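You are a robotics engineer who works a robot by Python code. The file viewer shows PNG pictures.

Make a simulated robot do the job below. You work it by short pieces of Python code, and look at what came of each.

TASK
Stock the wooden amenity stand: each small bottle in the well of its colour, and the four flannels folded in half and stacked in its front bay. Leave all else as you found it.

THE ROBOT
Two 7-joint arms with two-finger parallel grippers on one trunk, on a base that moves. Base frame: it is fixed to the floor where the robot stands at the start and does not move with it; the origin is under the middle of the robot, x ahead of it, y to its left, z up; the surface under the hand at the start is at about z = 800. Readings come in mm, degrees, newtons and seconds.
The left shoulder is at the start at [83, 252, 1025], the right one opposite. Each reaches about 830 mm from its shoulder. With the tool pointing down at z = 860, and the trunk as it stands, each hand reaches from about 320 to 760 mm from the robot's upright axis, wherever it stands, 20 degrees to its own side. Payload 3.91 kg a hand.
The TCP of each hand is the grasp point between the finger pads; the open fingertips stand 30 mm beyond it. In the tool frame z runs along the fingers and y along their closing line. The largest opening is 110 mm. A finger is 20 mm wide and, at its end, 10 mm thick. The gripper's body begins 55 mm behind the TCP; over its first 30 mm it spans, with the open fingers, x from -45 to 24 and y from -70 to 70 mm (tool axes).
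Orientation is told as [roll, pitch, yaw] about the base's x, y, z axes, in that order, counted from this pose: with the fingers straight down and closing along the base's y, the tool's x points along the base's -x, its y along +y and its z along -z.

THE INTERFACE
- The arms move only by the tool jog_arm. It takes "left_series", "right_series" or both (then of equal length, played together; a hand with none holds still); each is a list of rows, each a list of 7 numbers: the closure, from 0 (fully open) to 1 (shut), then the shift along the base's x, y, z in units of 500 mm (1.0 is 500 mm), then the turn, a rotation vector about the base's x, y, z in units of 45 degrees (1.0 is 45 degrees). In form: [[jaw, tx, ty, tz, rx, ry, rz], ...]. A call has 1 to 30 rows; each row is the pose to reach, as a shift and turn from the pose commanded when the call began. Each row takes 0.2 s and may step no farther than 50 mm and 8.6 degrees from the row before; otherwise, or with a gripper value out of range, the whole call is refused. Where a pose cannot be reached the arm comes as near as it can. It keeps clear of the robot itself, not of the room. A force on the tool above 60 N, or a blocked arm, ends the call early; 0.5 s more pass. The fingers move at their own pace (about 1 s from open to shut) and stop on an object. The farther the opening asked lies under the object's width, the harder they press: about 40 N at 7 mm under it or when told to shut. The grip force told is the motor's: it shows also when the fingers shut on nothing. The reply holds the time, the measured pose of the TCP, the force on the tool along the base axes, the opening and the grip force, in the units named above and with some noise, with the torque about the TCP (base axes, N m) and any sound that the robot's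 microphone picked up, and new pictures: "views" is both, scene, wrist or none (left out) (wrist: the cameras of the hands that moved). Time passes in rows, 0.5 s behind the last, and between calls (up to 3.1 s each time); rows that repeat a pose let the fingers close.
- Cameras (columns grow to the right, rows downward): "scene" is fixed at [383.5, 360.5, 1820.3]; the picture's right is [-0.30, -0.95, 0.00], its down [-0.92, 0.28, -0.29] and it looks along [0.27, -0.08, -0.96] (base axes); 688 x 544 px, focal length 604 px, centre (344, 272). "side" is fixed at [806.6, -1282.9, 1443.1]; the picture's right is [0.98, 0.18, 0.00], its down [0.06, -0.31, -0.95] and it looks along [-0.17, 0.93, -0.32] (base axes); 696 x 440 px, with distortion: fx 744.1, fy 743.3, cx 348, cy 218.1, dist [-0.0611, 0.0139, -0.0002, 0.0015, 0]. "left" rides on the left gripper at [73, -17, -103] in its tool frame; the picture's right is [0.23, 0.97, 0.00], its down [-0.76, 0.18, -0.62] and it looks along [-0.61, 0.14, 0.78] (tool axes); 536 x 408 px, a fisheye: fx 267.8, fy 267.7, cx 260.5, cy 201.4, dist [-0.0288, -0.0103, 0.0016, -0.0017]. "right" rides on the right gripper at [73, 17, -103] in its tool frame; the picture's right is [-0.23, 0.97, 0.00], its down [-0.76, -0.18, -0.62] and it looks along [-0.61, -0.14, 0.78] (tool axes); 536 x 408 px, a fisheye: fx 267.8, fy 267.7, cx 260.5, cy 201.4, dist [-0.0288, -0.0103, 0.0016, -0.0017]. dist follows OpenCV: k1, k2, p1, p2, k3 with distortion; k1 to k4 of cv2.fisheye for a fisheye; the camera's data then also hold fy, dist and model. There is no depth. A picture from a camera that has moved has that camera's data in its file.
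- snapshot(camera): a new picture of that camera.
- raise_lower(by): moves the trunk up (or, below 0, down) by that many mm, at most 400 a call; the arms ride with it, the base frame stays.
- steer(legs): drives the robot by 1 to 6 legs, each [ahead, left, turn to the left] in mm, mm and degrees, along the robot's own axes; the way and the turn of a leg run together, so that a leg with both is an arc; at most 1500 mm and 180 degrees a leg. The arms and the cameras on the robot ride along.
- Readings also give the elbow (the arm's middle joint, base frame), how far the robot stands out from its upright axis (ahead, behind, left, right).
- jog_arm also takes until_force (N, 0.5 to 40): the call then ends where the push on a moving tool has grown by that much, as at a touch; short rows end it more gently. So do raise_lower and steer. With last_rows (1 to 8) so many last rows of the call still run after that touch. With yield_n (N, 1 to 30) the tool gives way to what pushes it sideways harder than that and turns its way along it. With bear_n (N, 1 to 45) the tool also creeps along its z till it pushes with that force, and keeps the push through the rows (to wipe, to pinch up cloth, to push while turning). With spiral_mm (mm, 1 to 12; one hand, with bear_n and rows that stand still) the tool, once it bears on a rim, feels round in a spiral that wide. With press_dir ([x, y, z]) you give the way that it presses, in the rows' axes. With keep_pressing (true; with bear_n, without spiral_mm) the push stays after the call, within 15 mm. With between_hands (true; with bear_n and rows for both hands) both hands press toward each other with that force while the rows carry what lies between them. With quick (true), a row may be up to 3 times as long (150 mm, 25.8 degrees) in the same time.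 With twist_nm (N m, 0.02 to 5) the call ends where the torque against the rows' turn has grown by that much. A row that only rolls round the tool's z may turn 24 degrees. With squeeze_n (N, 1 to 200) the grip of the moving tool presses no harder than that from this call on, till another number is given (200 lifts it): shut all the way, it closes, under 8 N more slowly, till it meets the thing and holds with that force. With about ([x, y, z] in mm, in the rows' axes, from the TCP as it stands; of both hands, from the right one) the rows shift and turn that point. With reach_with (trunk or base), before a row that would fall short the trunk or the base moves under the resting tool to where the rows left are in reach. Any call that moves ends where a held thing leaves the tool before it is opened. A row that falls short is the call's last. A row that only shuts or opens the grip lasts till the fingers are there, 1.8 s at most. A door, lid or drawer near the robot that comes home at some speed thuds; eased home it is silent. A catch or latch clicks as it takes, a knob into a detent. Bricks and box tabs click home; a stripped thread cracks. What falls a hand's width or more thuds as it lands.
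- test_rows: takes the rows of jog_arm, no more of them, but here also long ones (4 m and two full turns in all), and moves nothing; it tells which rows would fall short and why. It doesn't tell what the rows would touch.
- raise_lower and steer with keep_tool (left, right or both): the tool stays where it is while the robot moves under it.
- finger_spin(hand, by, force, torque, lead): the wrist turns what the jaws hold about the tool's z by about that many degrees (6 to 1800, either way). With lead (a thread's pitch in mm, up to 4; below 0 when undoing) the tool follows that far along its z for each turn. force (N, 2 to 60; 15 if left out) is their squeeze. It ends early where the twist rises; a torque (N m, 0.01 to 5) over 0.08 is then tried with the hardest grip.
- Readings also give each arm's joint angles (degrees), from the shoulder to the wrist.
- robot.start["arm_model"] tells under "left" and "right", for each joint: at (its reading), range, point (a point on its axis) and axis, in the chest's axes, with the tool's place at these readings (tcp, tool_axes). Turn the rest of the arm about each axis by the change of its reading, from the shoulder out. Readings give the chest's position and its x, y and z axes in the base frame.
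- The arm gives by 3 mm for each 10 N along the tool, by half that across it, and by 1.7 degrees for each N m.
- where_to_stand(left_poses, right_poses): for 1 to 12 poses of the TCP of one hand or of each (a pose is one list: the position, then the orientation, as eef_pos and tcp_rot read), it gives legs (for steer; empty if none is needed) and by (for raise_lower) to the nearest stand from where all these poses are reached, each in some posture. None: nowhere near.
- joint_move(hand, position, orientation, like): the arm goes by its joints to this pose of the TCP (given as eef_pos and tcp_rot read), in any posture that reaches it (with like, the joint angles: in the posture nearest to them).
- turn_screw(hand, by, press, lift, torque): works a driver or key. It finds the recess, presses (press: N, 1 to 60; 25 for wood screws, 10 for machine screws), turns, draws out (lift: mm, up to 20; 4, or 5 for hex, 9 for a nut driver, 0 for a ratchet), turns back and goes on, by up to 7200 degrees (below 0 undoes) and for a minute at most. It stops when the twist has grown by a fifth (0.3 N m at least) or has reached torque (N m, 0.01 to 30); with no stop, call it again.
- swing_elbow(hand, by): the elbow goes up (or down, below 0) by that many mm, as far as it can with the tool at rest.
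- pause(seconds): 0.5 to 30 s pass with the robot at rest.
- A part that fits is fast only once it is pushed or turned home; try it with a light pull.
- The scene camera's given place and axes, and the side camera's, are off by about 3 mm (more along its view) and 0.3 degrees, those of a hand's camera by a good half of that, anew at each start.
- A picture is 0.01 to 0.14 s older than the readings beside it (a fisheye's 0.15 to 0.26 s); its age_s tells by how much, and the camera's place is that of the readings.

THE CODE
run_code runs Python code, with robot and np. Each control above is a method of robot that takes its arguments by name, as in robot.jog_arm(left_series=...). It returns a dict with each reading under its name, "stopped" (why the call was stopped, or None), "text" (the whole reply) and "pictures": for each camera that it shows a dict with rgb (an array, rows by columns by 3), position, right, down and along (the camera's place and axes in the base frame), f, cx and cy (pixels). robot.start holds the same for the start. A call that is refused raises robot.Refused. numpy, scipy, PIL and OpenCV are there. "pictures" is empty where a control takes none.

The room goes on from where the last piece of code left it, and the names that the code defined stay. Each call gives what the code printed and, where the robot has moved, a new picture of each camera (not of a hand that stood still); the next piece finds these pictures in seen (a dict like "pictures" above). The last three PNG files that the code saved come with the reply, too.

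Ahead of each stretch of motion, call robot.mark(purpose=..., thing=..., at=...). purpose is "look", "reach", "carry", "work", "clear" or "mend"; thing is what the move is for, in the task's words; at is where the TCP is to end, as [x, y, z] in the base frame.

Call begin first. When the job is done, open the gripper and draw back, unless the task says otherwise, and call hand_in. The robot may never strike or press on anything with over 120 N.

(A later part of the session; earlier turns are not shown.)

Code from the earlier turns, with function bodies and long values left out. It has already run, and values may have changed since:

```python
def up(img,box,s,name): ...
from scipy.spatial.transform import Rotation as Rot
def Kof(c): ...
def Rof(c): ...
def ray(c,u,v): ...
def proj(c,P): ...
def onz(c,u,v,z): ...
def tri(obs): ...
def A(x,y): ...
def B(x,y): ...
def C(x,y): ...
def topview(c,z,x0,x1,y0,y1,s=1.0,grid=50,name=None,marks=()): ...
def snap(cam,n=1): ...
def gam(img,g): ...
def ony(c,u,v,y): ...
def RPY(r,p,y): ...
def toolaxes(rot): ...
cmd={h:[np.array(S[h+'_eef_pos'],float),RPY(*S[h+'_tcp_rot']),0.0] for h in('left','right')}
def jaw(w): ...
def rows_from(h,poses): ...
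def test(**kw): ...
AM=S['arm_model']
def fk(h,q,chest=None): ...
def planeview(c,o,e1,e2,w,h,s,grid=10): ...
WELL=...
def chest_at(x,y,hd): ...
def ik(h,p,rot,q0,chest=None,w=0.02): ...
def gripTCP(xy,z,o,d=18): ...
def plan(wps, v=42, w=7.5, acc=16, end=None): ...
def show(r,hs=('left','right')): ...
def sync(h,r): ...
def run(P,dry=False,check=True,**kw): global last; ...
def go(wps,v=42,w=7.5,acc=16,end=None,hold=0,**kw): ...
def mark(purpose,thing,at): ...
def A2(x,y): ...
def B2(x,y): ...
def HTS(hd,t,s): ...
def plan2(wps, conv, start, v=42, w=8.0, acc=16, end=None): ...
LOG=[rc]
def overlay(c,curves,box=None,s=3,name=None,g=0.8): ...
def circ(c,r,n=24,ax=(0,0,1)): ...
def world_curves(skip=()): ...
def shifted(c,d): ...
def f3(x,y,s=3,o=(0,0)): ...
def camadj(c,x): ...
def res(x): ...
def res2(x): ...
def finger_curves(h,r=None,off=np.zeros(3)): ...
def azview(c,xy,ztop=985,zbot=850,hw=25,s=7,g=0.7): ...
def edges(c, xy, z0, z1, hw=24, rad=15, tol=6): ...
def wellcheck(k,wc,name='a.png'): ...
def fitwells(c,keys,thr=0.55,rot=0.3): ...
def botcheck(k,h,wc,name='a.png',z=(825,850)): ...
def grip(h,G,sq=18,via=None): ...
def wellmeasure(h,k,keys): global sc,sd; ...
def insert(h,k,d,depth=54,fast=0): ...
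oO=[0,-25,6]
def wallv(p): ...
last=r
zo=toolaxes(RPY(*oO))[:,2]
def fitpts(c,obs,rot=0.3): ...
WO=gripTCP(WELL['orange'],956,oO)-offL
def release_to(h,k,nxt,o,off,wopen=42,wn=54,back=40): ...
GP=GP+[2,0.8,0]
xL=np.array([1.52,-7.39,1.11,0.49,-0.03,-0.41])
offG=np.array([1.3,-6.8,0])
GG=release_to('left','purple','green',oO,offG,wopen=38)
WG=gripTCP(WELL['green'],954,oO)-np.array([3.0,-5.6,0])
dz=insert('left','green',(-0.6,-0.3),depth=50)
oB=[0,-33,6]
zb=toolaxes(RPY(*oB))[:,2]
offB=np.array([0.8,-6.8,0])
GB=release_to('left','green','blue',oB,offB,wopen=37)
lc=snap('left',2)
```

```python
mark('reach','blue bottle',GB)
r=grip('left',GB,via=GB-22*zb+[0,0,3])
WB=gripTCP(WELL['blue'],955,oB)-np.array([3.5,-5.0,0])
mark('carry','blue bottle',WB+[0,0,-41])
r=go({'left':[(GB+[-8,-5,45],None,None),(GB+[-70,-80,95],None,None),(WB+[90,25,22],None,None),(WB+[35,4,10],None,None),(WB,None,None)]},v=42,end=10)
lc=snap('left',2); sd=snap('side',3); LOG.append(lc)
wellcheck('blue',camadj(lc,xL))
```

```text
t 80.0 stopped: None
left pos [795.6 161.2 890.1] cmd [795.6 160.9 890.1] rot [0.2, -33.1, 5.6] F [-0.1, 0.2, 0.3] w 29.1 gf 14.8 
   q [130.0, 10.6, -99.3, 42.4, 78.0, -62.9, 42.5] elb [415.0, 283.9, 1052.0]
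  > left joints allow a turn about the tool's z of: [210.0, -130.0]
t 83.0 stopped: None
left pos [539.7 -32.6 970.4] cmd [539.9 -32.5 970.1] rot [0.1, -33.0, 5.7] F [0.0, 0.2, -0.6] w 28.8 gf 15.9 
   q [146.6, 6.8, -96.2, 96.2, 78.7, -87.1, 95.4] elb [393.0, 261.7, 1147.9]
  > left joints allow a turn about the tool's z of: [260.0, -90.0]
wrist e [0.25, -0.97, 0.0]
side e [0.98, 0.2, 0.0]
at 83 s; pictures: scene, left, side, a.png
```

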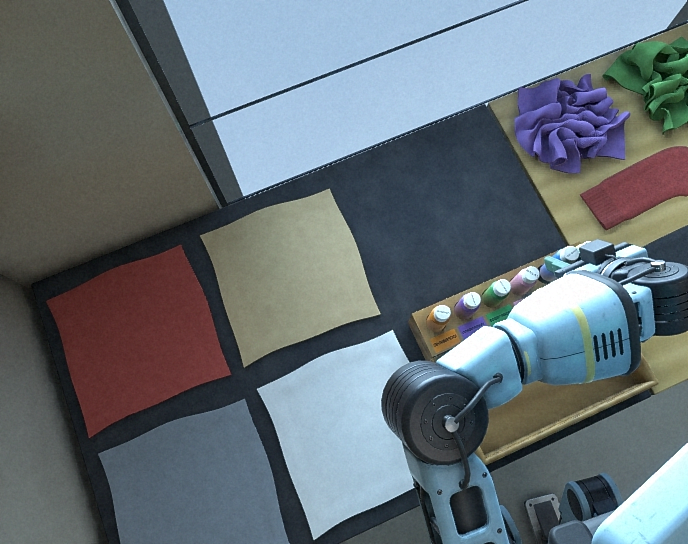

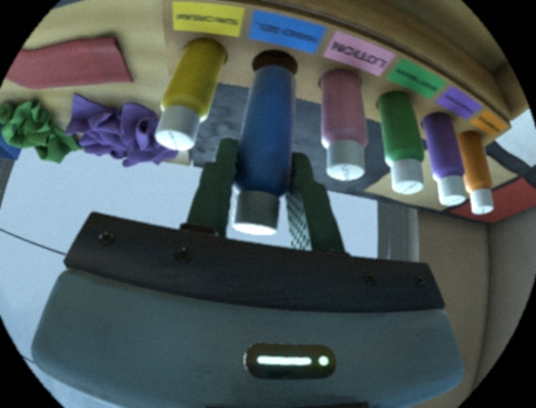

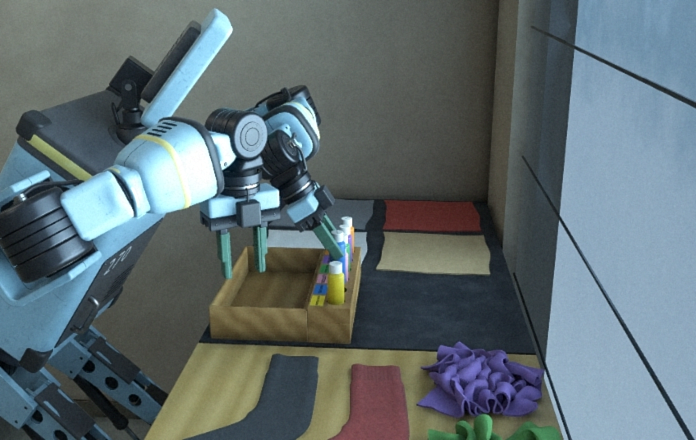

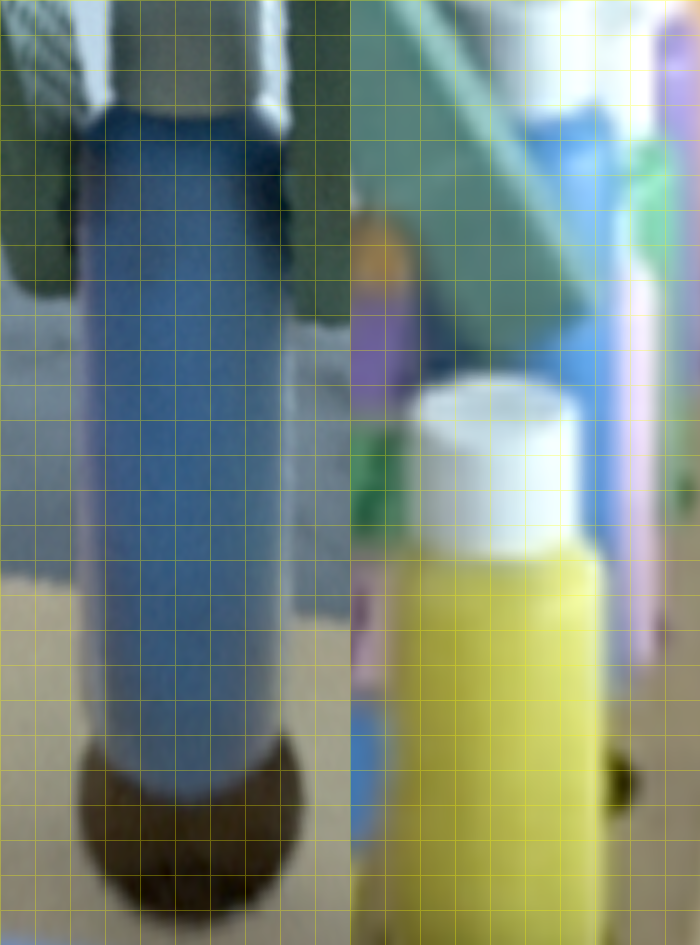

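```python
dz=insert('left','blue',(1.2,-0.4),depth=51); assert dz>35
def snapL(): pass
topview(seen['scene'],805,200,900,150,850,1.5,name='a.png')
```

```text
t 85.8 stopped: stopped in row 12 (left hand): the force on the tool changed by as much as was asked; the commanded pose now lies on the row's line, as far along as the tool got
left pos [540.7 -32.6 929.2] cmd [540.7 -32.6 929.2] rot [0.1, -33.0, 5.7] F [0.3, 0.0, 0.1] w 28.8 gf 16.2 
   q [143.3, 6.5, -99.3, 97.9, 74.9, -84.6, 98.4] elb [401.0, 260.0, 1129.1]
  > left joints allow a turn about the tool's z of: [270.0, -90.0]
  > stopped in row 12 (left hand): the force on the tool changed by as much as was asked; the commanded pose now lies on the row's line, as far along as the tool got
went down 40.896070223017546
at 86 s; pictures: scene, left, side, a.png
```

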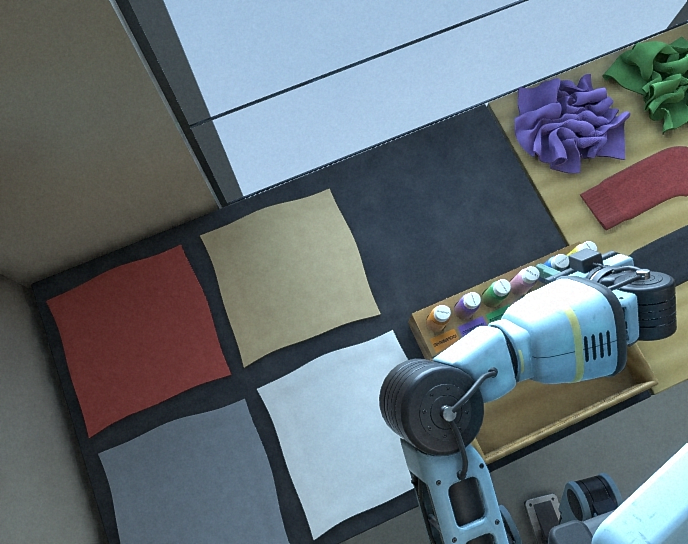

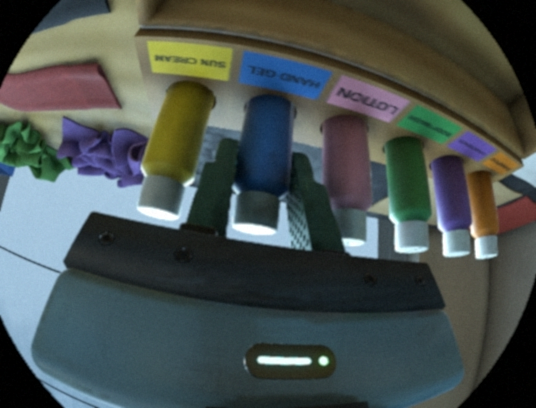

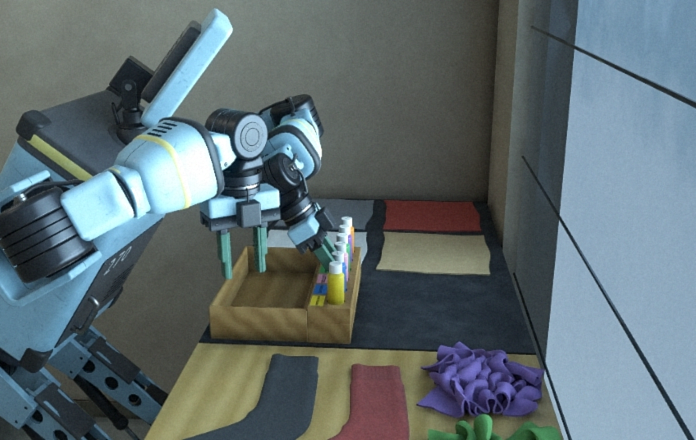

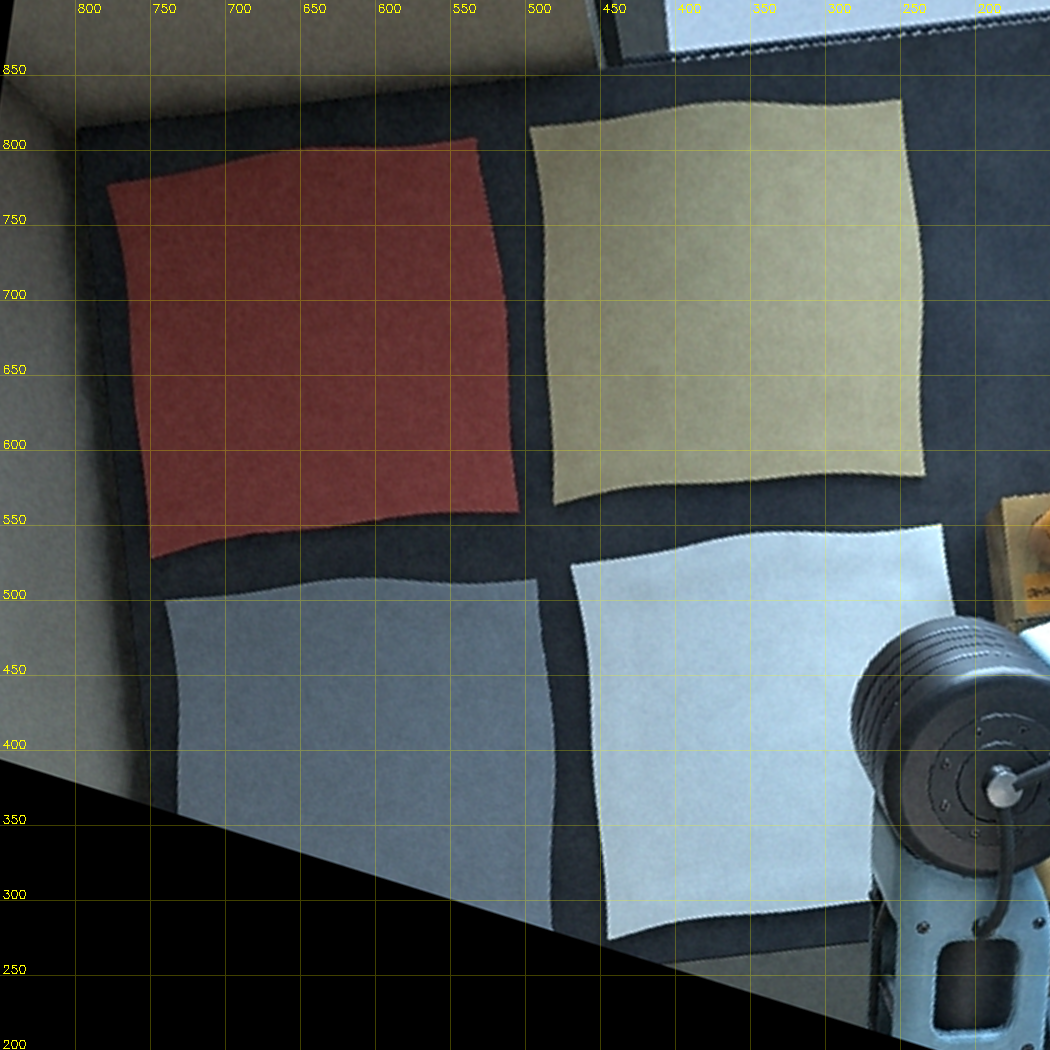

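```python
TH=6.1; eu=np.array([np.cos(np.radians(TH)),np.sin(np.radians(TH)),0]); ev=np.array([-eu[1],eu[0],0]); ez=np.array([0,0,1.])
def UV(u,v,z): return u*eu+v*ev+z*ez
def toUV(p): p=np.array(p,float); return np.array([p[:2]@eu[:2],p[:2]@ev[:2]])
for n,p in dict(wL=(399,455),wR=(425,205),NL=(304.8,165.9),NR=(337.6,-136.9),BL=(482,184),BR=(514,-120)).items(): print(n,toUV(p))
def emu(stand,seqs):
    x,y,hd=stand; cx,cy,ch=last['robot x, y, heading']; Rz=RPY(0,0,ch-hd); a={}
    for h,L in seqs.items():
        a[h+'_series']=rows_from(h,[(Rz.apply(np.array(p)-[x,y,0])+[cx,cy,0],Rz*RPY(*o),cmd[h][2]) for p,o in L])
    return robot.test_rows(**a)['text']
oC=[0,0,TH-90]
def two(u,v,z,half=97): return UV(u,v+half,z),UV(u,v-half,z)
pts=[two(444,285,1000),two(444,285,830),two(444,285,1030),two(465,-20,1030),two(465,-20,945),two(362,-20,845),two(362,-20,960)]
seqs={'left':[(p[0],oC) for p in pts],'right':[(p[1],oC) for p in pts]}
for st in [(0,100,0),(0,150,0),(0,100,10),(0,150,6),(-30,120,15),(0,60,20),(-40,150,6),(30,100,6),(-20,80,15),(-40,100,20)]:
    print(st,emu(st,seqs)[:330])
```

```text
wL [445.1 410. ]
wR [444.4 158.7]
NL [320.7 132.6]
NR [ 321.1 -172. ]
BL [498.8 131.7]
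BR [ 498.3 -173.9]
(0, 100, 0) right hand would fall short: row 2, 3 (row 2: the arm would meet the robot's body; short by 104.0 mm and 0.0 degrees; another posture of the arm reaches the last pose; with reach_with the robot looks for a place from which the rows are in reach)
(0, 150, 0) every row is in reach
(0, 100, 10) every row is in reach
(0, 150, 6) every row is in reach
(-30, 120, 15) every row is in reach
(0, 60, 20) right hand would fall short: row 6, 7 (row 6: joint 4 at its end (1 is at the shoulder); short by 44.0 mm and 0.0 degrees; the last pose is in reach with the trunk moved by -50.0 mm; with reach_with the robot looks for a place from which the rows are in reach)
(-40, 150, 6) every row is in reach
(30, 100, 6) right hand would fall short: row 6, 7 (row 6: joint 4 at its end (1 is at the shoulder); short by 16.0 mm and 0.0 degrees; another posture of the arm reaches the last pose; with reach_with the robot looks for a place from which the rows are in reach)
(-20, 80, 15) every row is in reach
(-40, 100, 20) left hand would fall short: row 4, 5 (row 4: the arm would meet the robot's body; short by 25.0 mm and 0.0 degrees; another posture of the arm reaches the last pose; with reach_with the robot looks for a place from which the rows are in reach)
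right hand would fall short: row 6 (row 6: joint 4 at its end (1 is at the shoulder);
at 86 s; pictures: scene, side
```

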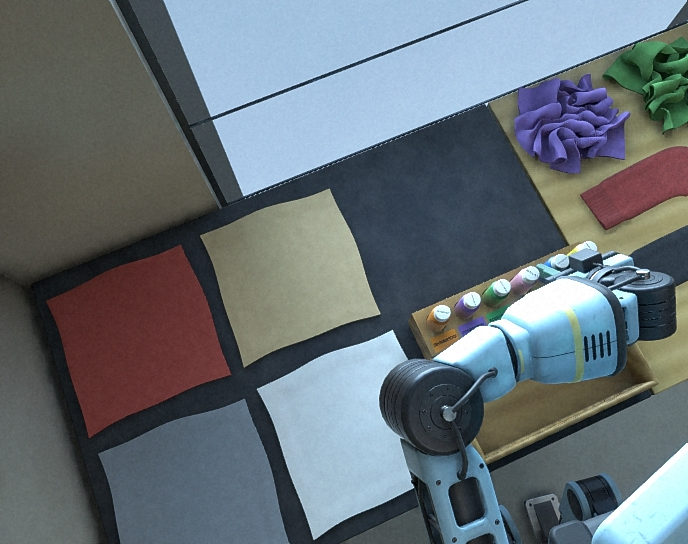

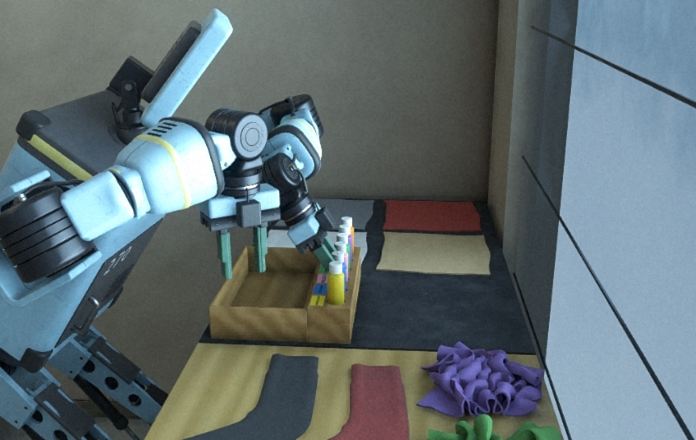

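```python
def jac(h,q,chest):
    t,a,pts=fk(h,q,chest); J=np.zeros((6,7))
    for i in range(7):
        dq=np.array(q,float); dq[i]+=0.05; t2,a2,_=fk(h,dq,chest)
        J[:3,i]=(t2-t)/0.05; J[3:,i]=200*Rot.from_matrix(a2@a.T).as_rotvec()/0.05
    return t,a,J
def follow(h,q,poses,chest=None,step=25):
    q=np.array(q,float); out=[]; rg=np.array(AM[h]['range'])
    for p,ro in poses:
        T=toolaxes(ro)
        for it in range(80):
            t,a,J=jac(h,q,chest); e=np.r_[p-t,200*Rot.from_matrix(T@a.T).as_rotvec()]
            n=np.linalg.norm(e)
            if n<0.3: break
            e*=min(1,step/n); W=np.ones(7)
            dq=np.linalg.pinv(J,1e-4)@e
            lim=((q+dq>rg[:,1]-2)&(dq>0))|((q+dq<rg[:,0]+2)&(dq<0))
            if lim.any(): J=J.copy(); J[:,lim]=0; dq=np.linalg.pinv(J,1e-4)@e
            q=q+dq
        out.append((q.copy(),fk(h,q,chest)[2][3],n))
    return out
o=follow('left',[138.6,39.8,-102.9,98.5,77.3,-74.2,67.1],[(WO,RPY(*oO)),(GP,RPY(*oO)),(GB,RPY(*oB)),(WB,RPY(*oB))])
for a in o: print(a)
qL=last['left_joint angles']
for st in [(0,100,10),(-20,80,15),(0,150,6),(-50,60,17),(-50,40,20),(-60,80,12)]:
    ch=chest_at(*st)
    o=follow('left',qL,[(p[0],RPY(*oC)) for p in pts[:4]],ch)
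    print(st,[round(711-80-toUV(a[1])[1]) for a in o],o[1][0],o[1][1], emu(st,seqs)[:90])
```

```text
(array([149. ,  40.7, -97.3, 116.1,  85.8, -85.8,  81.2]), array([ 331.7,  446.5, 1134.2]), np.float64(0.2641768852700767))
(array([ 132.6,   22. , -100. ,   55.5,   83.8,  -69.4,   41.8]), array([ 400. ,  349.6, 1065.2]), np.float64(0.11285424036501857))
(array([ 130.4,   10.5, -100.7,   42.3,   79.3,  -62.4,   42.9]), array([ 414.3,  283.6, 1054.3]), np.float64(0.018455428816957112))
(array([147.4,   6.7, -97.1,  96.1,  79.3, -86.2,  95.8]), array([ 391.9,  261.2, 1151.7]), np.float64(0.08283932892052404))
(0, 100, 10) [14, 1, 19, 263] [131.7  56.9 -99.8 120.4  91.6 -84.8 -30.8] [ 193.3  653.9 1046.8] every row is in reach
(-20, 80, 15) [39, 26, 45, 280] [131.1  48.6 -99.5 110.1  92.7 -84.3 -37.8] [ 167.1  626.5 1048.8] every row is in reach
(0, 150, 6) [-15, -26, -10, 257] [131.5  56.  -99.3 125.5  91.3 -84.9 -20.8] [ 235.7  686.4 1046.5] every row is in reach
(-50, 60, 17) [68, 54, 75, 304] [130.5  43.3 -99.3  99.8  93.6 -84.3 -44.9] [ 144.3  596.2 1048.8] every row is in reach
(-50, 40, 20) [89, 73, 95, 315] [130.2  40.  -99.1  95.   94.  -84.3 -49.5] [ 131.7  575.3 1048.4] every row is in reach
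(-60, 80, 12) [51, 37, 57, 294] [131.   48.2 -99.7 103.9  93.2 -84.3 -40.7] [ 157.5  614.6 1048.6] every row is in reach
at 86 s; pictures: scene, side
```

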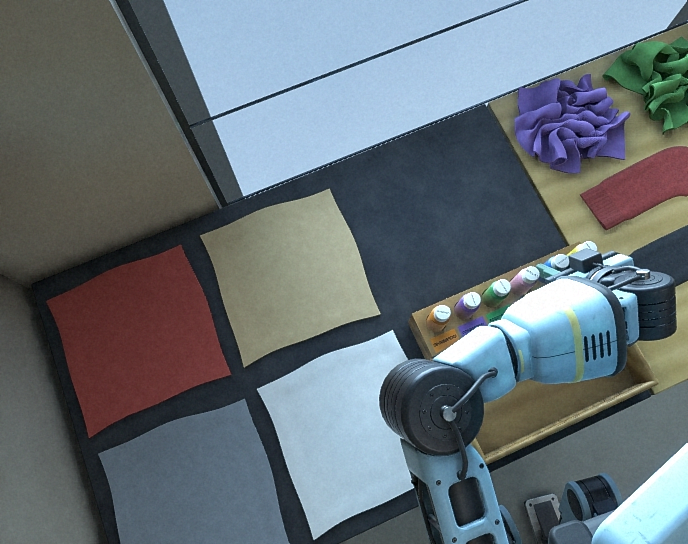

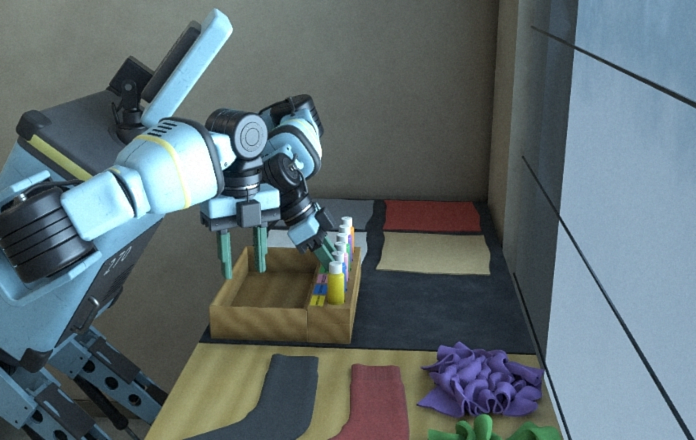

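```python
pts=[two(444,285,1000),two(444,285,826),two(444,285,1035),two(480,120,1035),two(505,-20,1020),two(440,-20,950),two(400,-20,870),two(355,-20,838),two(355,-20,930),two(420,130,980),two(444,285,900)]
seqs={'left':[(p[0],oC) for p in pts],'right':[(p[1],oC) for p in pts]}
import re
def short(t): return 'OK' if 'every row' in t else '; '.join(re.findall(r'(left|right) hand would fall short: row ([\d, ]+)\(row \d+: ([^;]+); short by ([\d.]+)',t).__iter__().__class__ and [' '.join(m) for m in re.findall(r'(left|right) hand would fall short: row ([\d, ]+)\(row \d+: ([^;]+); short by ([\d.]+)',t)]) or t[:100]
for x in(-30,-55,-80):
  for y in (30,55,80):
    for hd in (13,17,21):
        print((x,y,hd),short(emu((x,y,hd),seqs)))
```

```text
(-30, 30, 13) OK
(-30, 30, 17) OK
(-30, 30, 21) right 8  joint 4 at its end (1 is at the shoulder) 8.0
(-30, 55, 13) OK
(-30, 55, 17) OK
(-30, 55, 21) left 5  the arm would meet the robot's body 13.0; right 8, 9  joint 4 at its end (1 is at the shoulder) 19.0
(-30, 80, 13) OK
(-30, 80, 17) right 8  joint 4 at its end (1 is at the shoulder) 7.0
(-30, 80, 21) left 5, 6  the arm would meet the robot's body 34.0; right 8, 9  joint 4 at its end (1 is at the shoulder) 27.0
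(-55, 30, 13) OK
(-55, 30, 17) OK
(-55, 30, 21) left 5  the arm would meet the robot's body 19.0
(-55, 55, 13) OK
(-55, 55, 17) left 5  the arm would meet the robot's body 3.0
(-55, 55, 21) left 5, 6  the arm would meet the robot's body 39.0
(-55, 80, 13) OK
(-55, 80, 17) left 5  the arm would meet the robot's body 22.0
(-55, 80, 21) left 5, 6  the arm would meet the robot's body 58.0
(-80, 30, 13) OK
(-80, 30, 17) left 5  the arm would meet the robot's body 10.0
(-80, 30, 21) left 5, 6  the arm would meet the robot's body 49.0
(-80, 55, 13) OK
(-80, 55, 17) left 5  the arm would meet the robot's body 28.0
(-80, 55, 21) left 5, 6  the arm would meet the robot's body 67.0
(-80, 80, 13) left 5  the arm would meet the robot's body 12.0
(-80, 80, 17) left 5, 6  the arm would meet the robot's body 48.0
(-80, 80, 21) left 5, 6  the arm would meet the robot's body 86.0
at 86 s; pictures: scene, side
```

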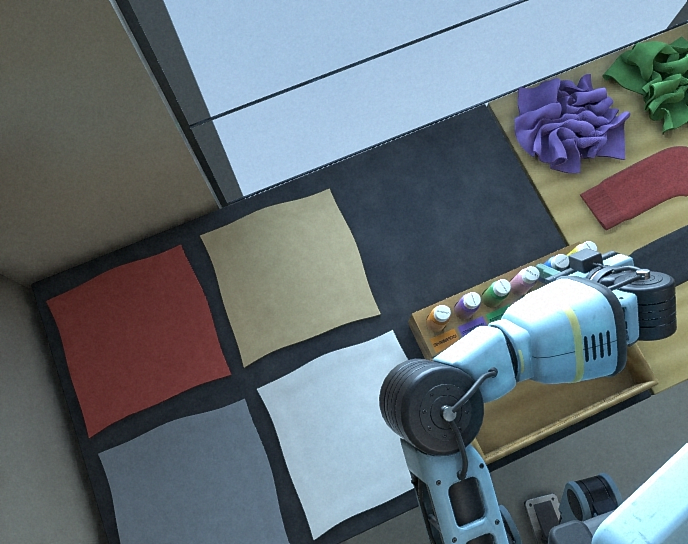

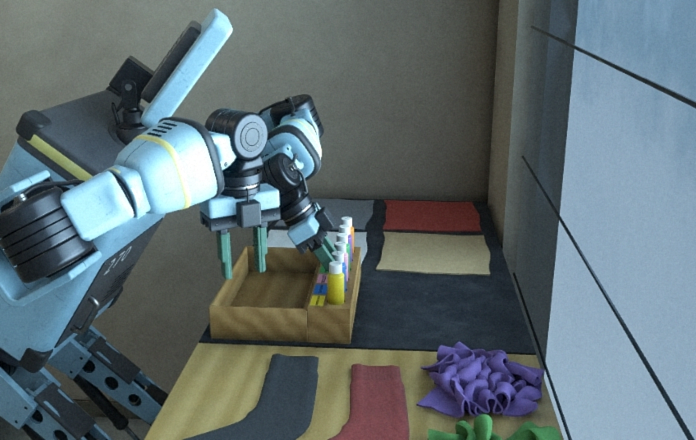

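```python
for st in [(-15,30,14),(-30,20,12),(-30,35,11),(-40,45,15),(-20,45,16)]: print(st,short(emu(st,seqs)))
p0=cmd['left'][0].copy(); up1=np.array([500,130,1020.])
mark('clear','blue bottle',up1)
run({'left':[(p0,cmd['left'][1],jaw(37))]},check=False)
go({'left':[(p0+[-4,0,45],None,None),(p0+[-14,15,80],[0,-27,0],None),(up1,[0,0,-50],None)]})
mark('reach','white flannel',UV(444,382,835))
r=robot.steer(legs=[[-28,36,14]]); last=r
for h in cmd: sync(h,r)
show(r); print(r['robot x, y, heading'],r['stands out'])
```

```text
(-15, 30, 14) OK
(-30, 20, 12) right 3  the arm would meet the robot's body 9.0
(-30, 35, 11) OK
(-40, 45, 15) OK
(-20, 45, 16) OK
t 86.4 stopped: None
left pos [540.6 -32.6 929.2] cmd [540.7 -32.6 929.2] rot [0.1, -33.0, 5.7] F [0.0, 0.1, 0.2] w 36.8 gf 0.0 
   q [143.3, 6.5, -99.3, 97.9, 74.9, -84.6, 98.4] elb [401.0, 260.0, 1129.1]
  > left joints allow a turn about the tool's z of: [270.0, -90.0]
t 89.6 stopped: None
left pos [ 500.4  130.2 1019.7] cmd [ 500.  130. 1020.] rot [0.0, -0.1, -50.1] F [-0.2, 0.1, -0.2] w 36.8 gf 0.0 
   q [142.2, 30.5, -82.0, 96.3, 107.7, -104.8, 19.1] elb [368.7, 396.1, 1122.0]
  > left joints allow a turn about the tool's z of: [190.0, -160.0]
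t 91.2 stopped: None
left pos [ 421.9  278.1 1019.8] cmd [ 421.9  278.1 1019.8] rot [0.0, -0.1, -36.1] F [-0.3, -0.1, 0.3] w 36.8 gf 0.1 
   q [142.2, 30.5, -82.0, 96.3, 107.7, -104.7, 19.2] elb [230.9, 504.2, 1121.9]
right pos [ 469.1 -122.9 1020.6] cmd [ 469.1 -122.9 1020.6] rot [0.1, -0.2, -36.1] F [0.1, 0.1, 0.4] w 43.8 gf 0.1 
   q [153.5, 55.3, -93.0, 111.5, -66.8, 103.1, -71.6] elb [352.9, -397.0, 1128.0]
[-31.1, 29.9, 13.8] [560.0, 320.0, 460.0, 580.0]
at 91 s; pictures: scene, right, left, side
```

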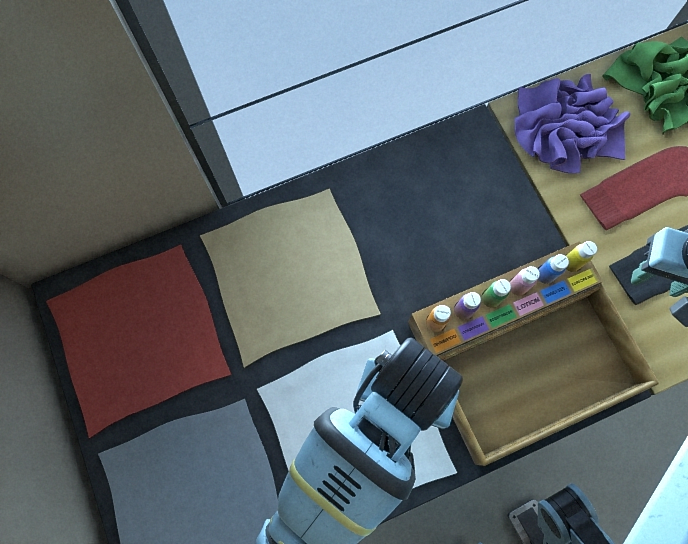

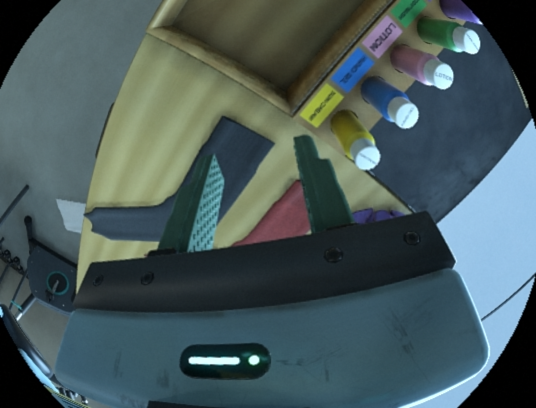

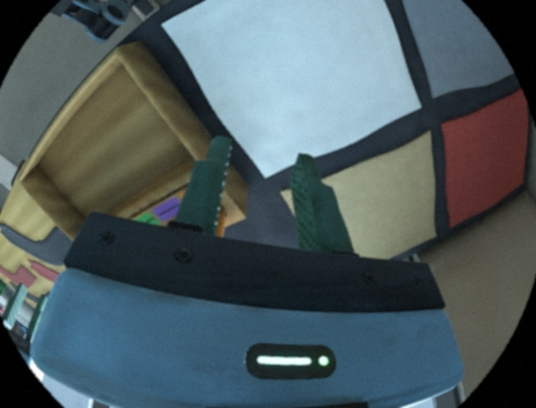

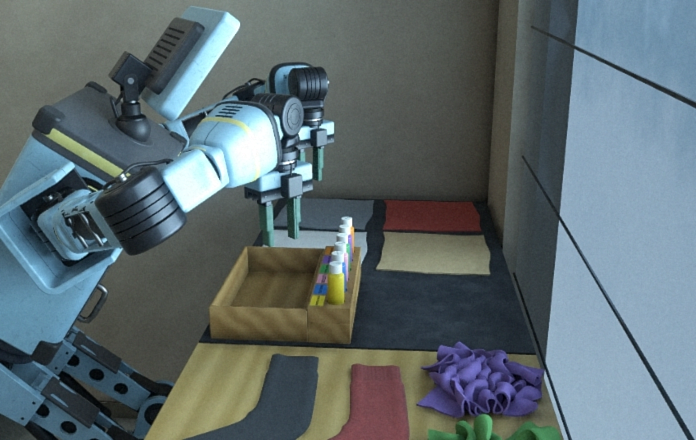

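```python
oC=[0,0,TH-90]
offL=np.array([2.5,-6,0.]); offR=np.array([4,-3,5.])
pL,pR=two(446.5,284.5,834); pL=pL-offL; pR=pR-offR
mark('reach','white flannel',pL)
W={'left':[(np.array([415,370,1000.]),[0,0,-60],jaw(40)),(pL+[0,-3,105],[0,0,-78],None),(pL+[0,0,28],oC,None)],
   'right':[(np.array([440,60,1005.]),[0,0,-60],jaw(40)),(pR+[0,-25,120],[0,0,-78],None),(pR+[0,0,28],oC,None)]}
go(W,dry=True)
r=go(W,end=10)
lc=snap('left',2); rc=snap('right',2); sd=snap('side',2); sc=snap('scene',2)
CL={'white':[(524,469),(550,222),(301,199),(274,445)],'tan':[(815,497),(833,249),(583,234),(565,481)],'red':[(777,778),(808,533),(559,504),(528,750)],'grey':[(500,740),(514,492),(264,481),(250,728)]}
pts3=[np.array([[*p,805] for p in CL[k]]) for k in CL]+[circ([*WELL[k],944],11.5) for k in WELL]+[np.array([[304.8,165.9,867],[337.6,-136.9,868],[556.1,193.5,873],[482,184,873]])]
overlay(shifted(lc,offL),pts3,None,2,'a.png'); overlay(shifted(rc,offR),pts3,None,2,'b.png')
overlay(sd,finger_curves('left',off=offL)+finger_curves('right',off=offR),(240,170,370,280),7,'c.png')
```

```text
14 rows: every row is in reach
t 94.4 stopped: None
left pos [400.8 433.  861.9] cmd [400.9 432.8 862. ] rot [0.0, 0.1, -83.9] F [0.0, 0.1, 0.2] w 40.0 gf 0.0 
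   q [127.2, 54.4, -89.3, 105.4, 92.4, -92.5, -46.7] elb [138.0, 593.9, 1037.0]
right pos [420.3 237.1 856.5] cmd [420.  236.9 857. ] rot [0.0, 0.0, -84.1] F [0.4, 0.2, 0.5] w 41.0 gf 0.0 
   q [140.6, -4.2, -106.8, 79.3, -70.1, 76.2, -3.3] elb [406.1, -64.9, 1109.9]
  > left joints allow a turn about the tool's z of: [120.0, -220.0]
  > right joints allow a turn about the tool's z of: [160.0, -170.0]
at 94 s; pictures: scene, right, left, side, a.png, b.png, c.png
```

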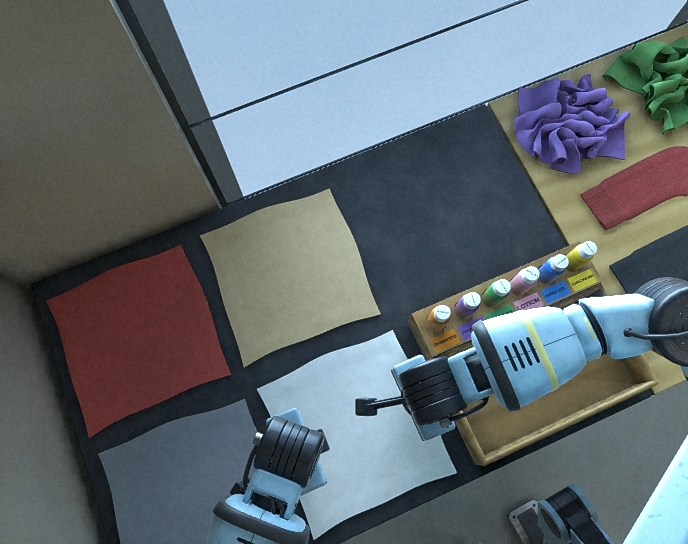

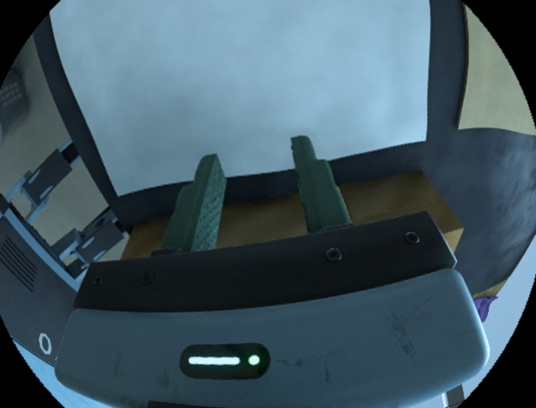

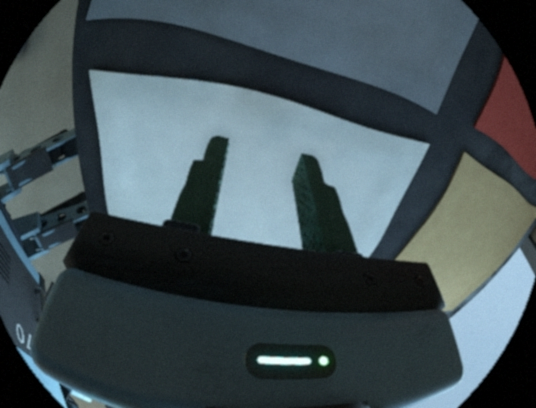

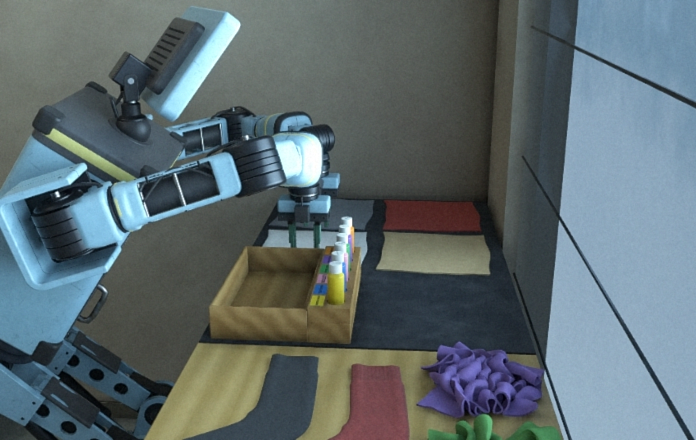

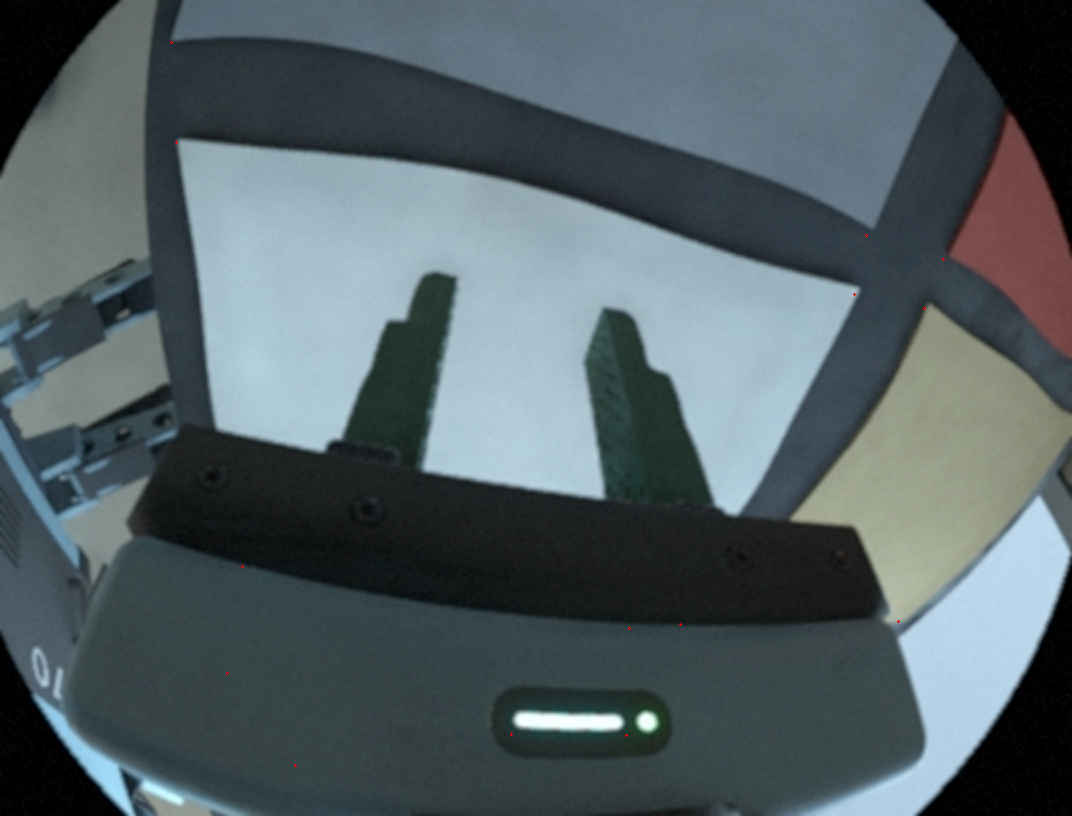

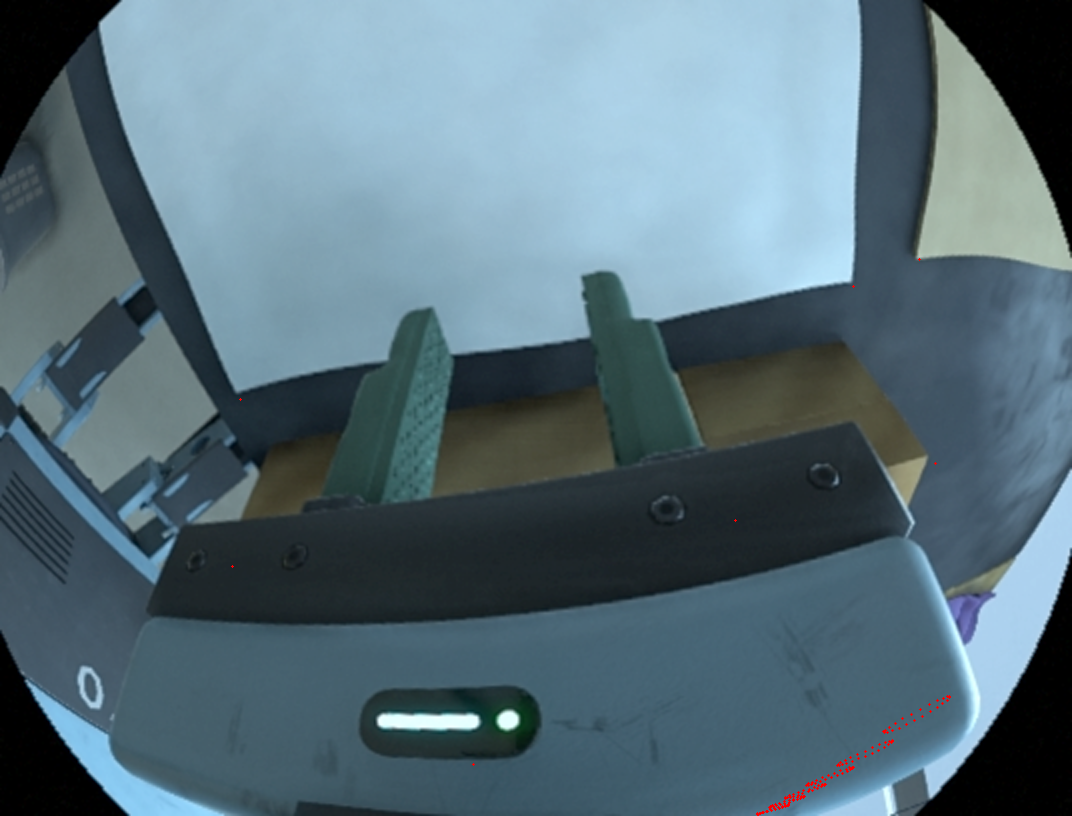

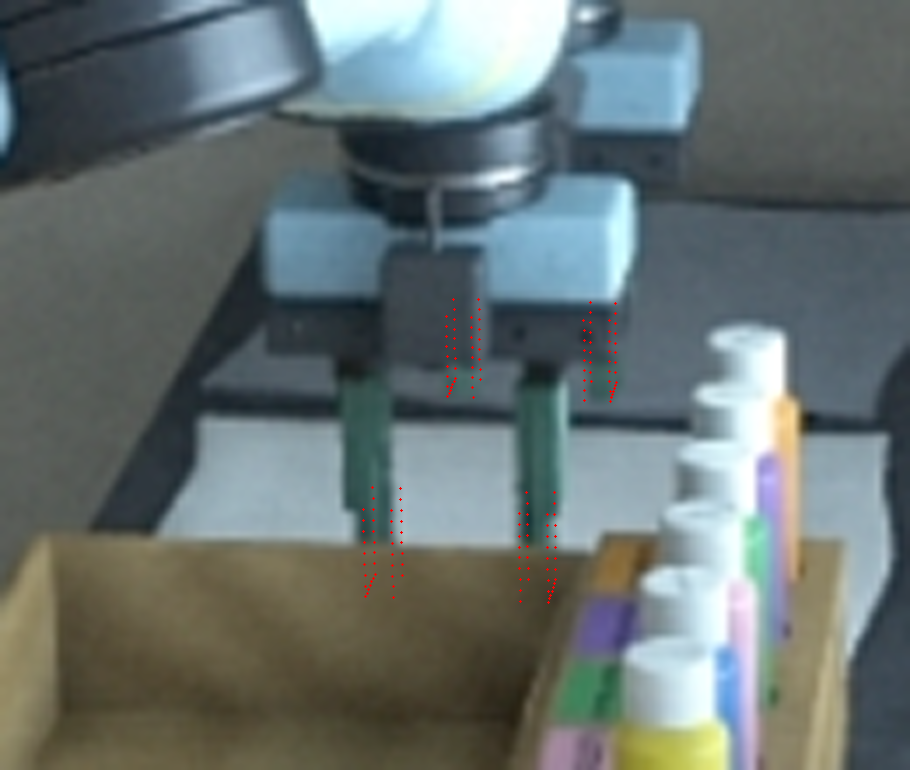

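```python
def edge_in_hand(h,c,a,b,L=249.5):
    # two corners of the near end of the cloth, on the plane where they are L apart
    zs=np.linspace(780,830,101); d=[np.linalg.norm(onz(c,*a,z)-onz(c,*b,z)) for z in zs]
    z=np.interp(L,d[::-1],zs[::-1]); A_,B_=onz(c,*a,z),onz(c,*b,z); m=(A_+B_)/2
    T=toolaxes(RPY(*last[h+'_tcp_rot'])); p=np.array(last[h+'_eef_pos'])
    print(h,'z',round(z,1),'corners uv',toUV(A_),toUV(B_),'mid',toUV(m),'tcp',toUV(p)); return m
mL=edge_in_hand('left',lc,f3(178,139,2),f3(861,288,2)); mR=edge_in_hand('right',rc,f3(238,393,2),f3(852,282,2))
for h,c,uvs in (('left',lc,[(457,277),(606,308)]),('right',rc,[(432,308),(582,276)])):
    zt_=last[h+'_eef_pos'][2]-30; print(h,[toUV(onz(c,*f3(*q,2),zt_)) for q in uvs])
```

```text
left z 806.8 corners uv [319.8 421.1] [569.3 420.8] mid [444.6 421. ] tcp [444.5 388. ]
right z 799.6 corners uv [317.1 172.2] [566.6 167.3] mid [441.8 169.7] tcp [443.1 191.1]
left [array([425. , 395.9]), array([467.7, 396. ])]
right [array([419.9, 199.7]), array([463.1, 199.6])]
at 94 s; pictures: none, as the robot has not moved
```

```python
pL=cmd['left'][0].copy(); pR=cmd['right'][0]+2*eu; pL[2]=838; pR[2]=831.5
mark('reach','white flannel',pL+[0,0,-3])
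r=go({'left':[(pL,None,None)],'right':[(pR,None,None)]},v=12,acc=8,end=5)
def pinch(hs=('left','right'),bear=5,n=4):
    P={h:[tuple(cmd[h])]*n+[(cmd[h][0],cmd[h][1],1.0)]*2 for h in hs}
    return run(P,check=False,bear_n=bear,squeeze_n=40)
r=pinch()
```

```text
t 95.7 stopped: None
left pos [401.1 433.2 837.8] cmd [400.9 432.8 838. ] rot [0.0, 0.1, -83.8] F [0.0, 0.1, 0.0] w 40.0 gf 0.1 
   q [124.5, 54.5, -90.0, 105.6, 90.1, -90.2, -46.6] elb [137.8, 595.0, 1027.0]
right pos [421.9 237.  830.6] cmd [422.  237.1 831.5] rot [0.0, 0.0, -84.1] F [0.3, -0.4, 0.1] w 41.0 gf 0.0 
   q [138.2, -4.6, -108.4, 79.1, -72.0, 74.1, -3.1] elb [408.0, -62.0, 1095.9]
  > left joints allow a turn about the tool's z of: [120.0, -220.0]
  > right joints allow a turn about the tool's z of: [140.0, -170.0]
t 101.8 stopped: None
left pos [401.4 432.6 835. ] cmd [401.4 432.6 835. ] rot [0.0, -0.2, -83.8] F [-0.2, 0.6, 6.8] w 4.2 gf 11.5 
   q [123.9, 54.4, -89.7, 105.3, 89.9, -89.9, -46.8] elb [137.9, 594.9, 1025.0]
right pos [421.4 237.1 829.1] cmd [421.4 237.1 829.1] rot [0.1, 0.3, -84.0] F [0.4, -0.2, 4.3] w 3.5 gf 39.9 
   q [138.0, -4.5, -108.5, 79.3, -72.3, 73.7, -3.0] elb [409.0, -63.0, 1095.0]
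  > left joints allow a turn about the tool's z of: [120.0, -210.0]
  > right joints allow a turn about the tool's z of: [140.0, -170.0]
at 102 s; pictures: scene, right, left, side
```

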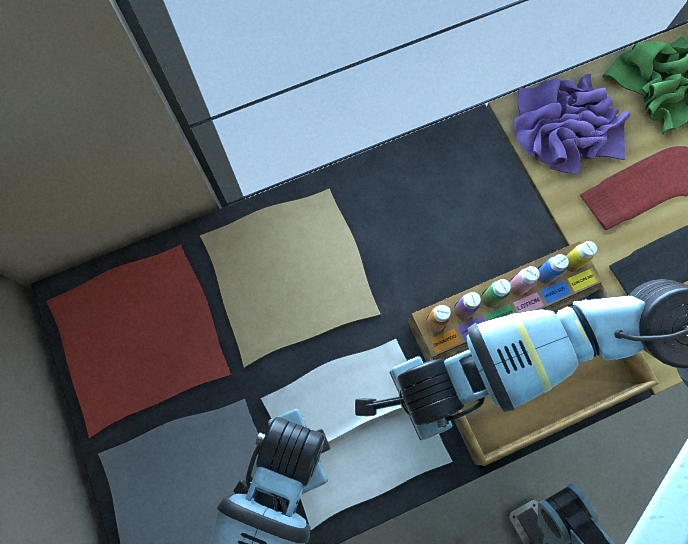

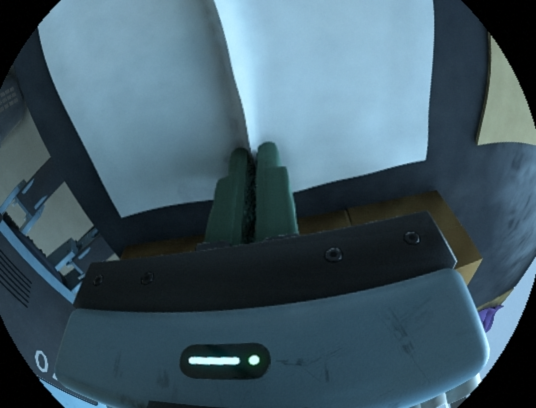

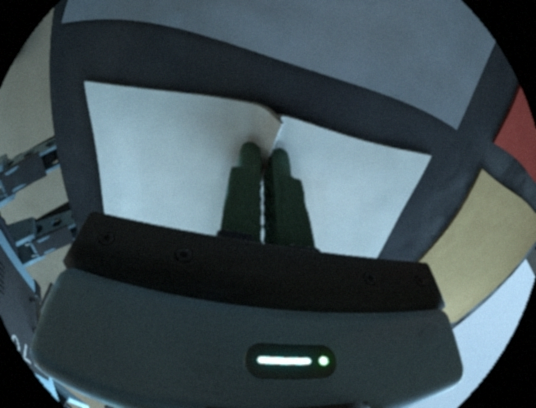

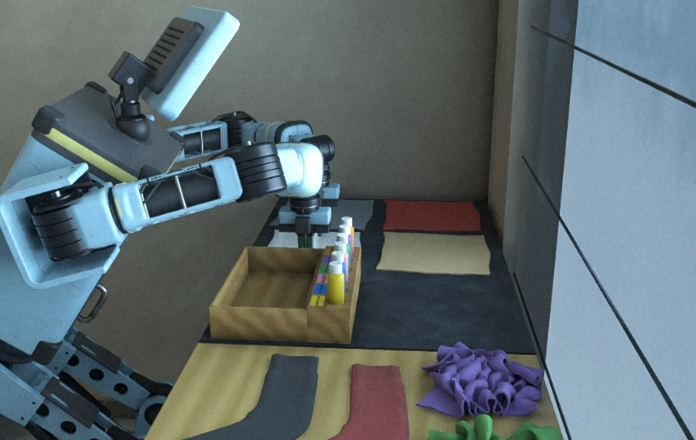

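```python
base={h:cmd[h][0].copy() for h in cmd}   # told poses at the pinch; fingertips then at world (u0,v0,805)
u0,v0=446.5,286.0
def both(u,v,ztip,g=None,o=None,slack=1.5):
    d=UV(u-u0,v-v0,ztip-805)
    return {'left':(base['left']+d-slack/2*ev,o,g),'right':(base['right']+d+slack/2*ev,o,g)}
def seq(*L): return {h:[x[h] for x in L] for h in('left','right')}
W=seq(both(u0,v0,900,o=oC),both(u0+2,v0-8,985),both(462,150,1000),both(478,-22,997))
go(W,v=34,acc=10,dry=True)
mark('work','white flannel',W['left'][-1][0])
r=go(W,v=34,acc=10,end=7)
sd=snap('side',2); up(gam(sd['rgb'],0.8),(200,170,380,350),5,'a.png')
```

```text
18 rows: every row is in reach
t 106.0 stopped: None
left pos [ 465.5  128.7 1024.9] cmd [ 465.5  128.9 1027. ] rot [-0.1, 0.1, -83.9] F [0.2, -0.1, 0.1] w 4.2 gf 10.8 
   q [144.9, 5.4, -85.0, 76.3, 108.6, -101.3, -24.2] elb [290.0, 373.0, 1146.1]
right pos [ 486.4  -65.5 1019. ] cmd [ 485.4  -65.1 1021.1] rot [-0.2, -0.5, -83.6] F [0.2, 0.0, 0.2] w 3.5 gf 39.6 
   q [156.0, 44.7, -99.1, 104.5, -65.0, 97.9, -22.8] elb [375.1, -347.0, 1157.1]
  > left joints allow a turn about the tool's z of: [150.0, -210.0]
  > right joints allow a turn about the tool's z of: [200.0, -150.0]
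at 107 s; pictures: scene, right, left, side, a.png
```

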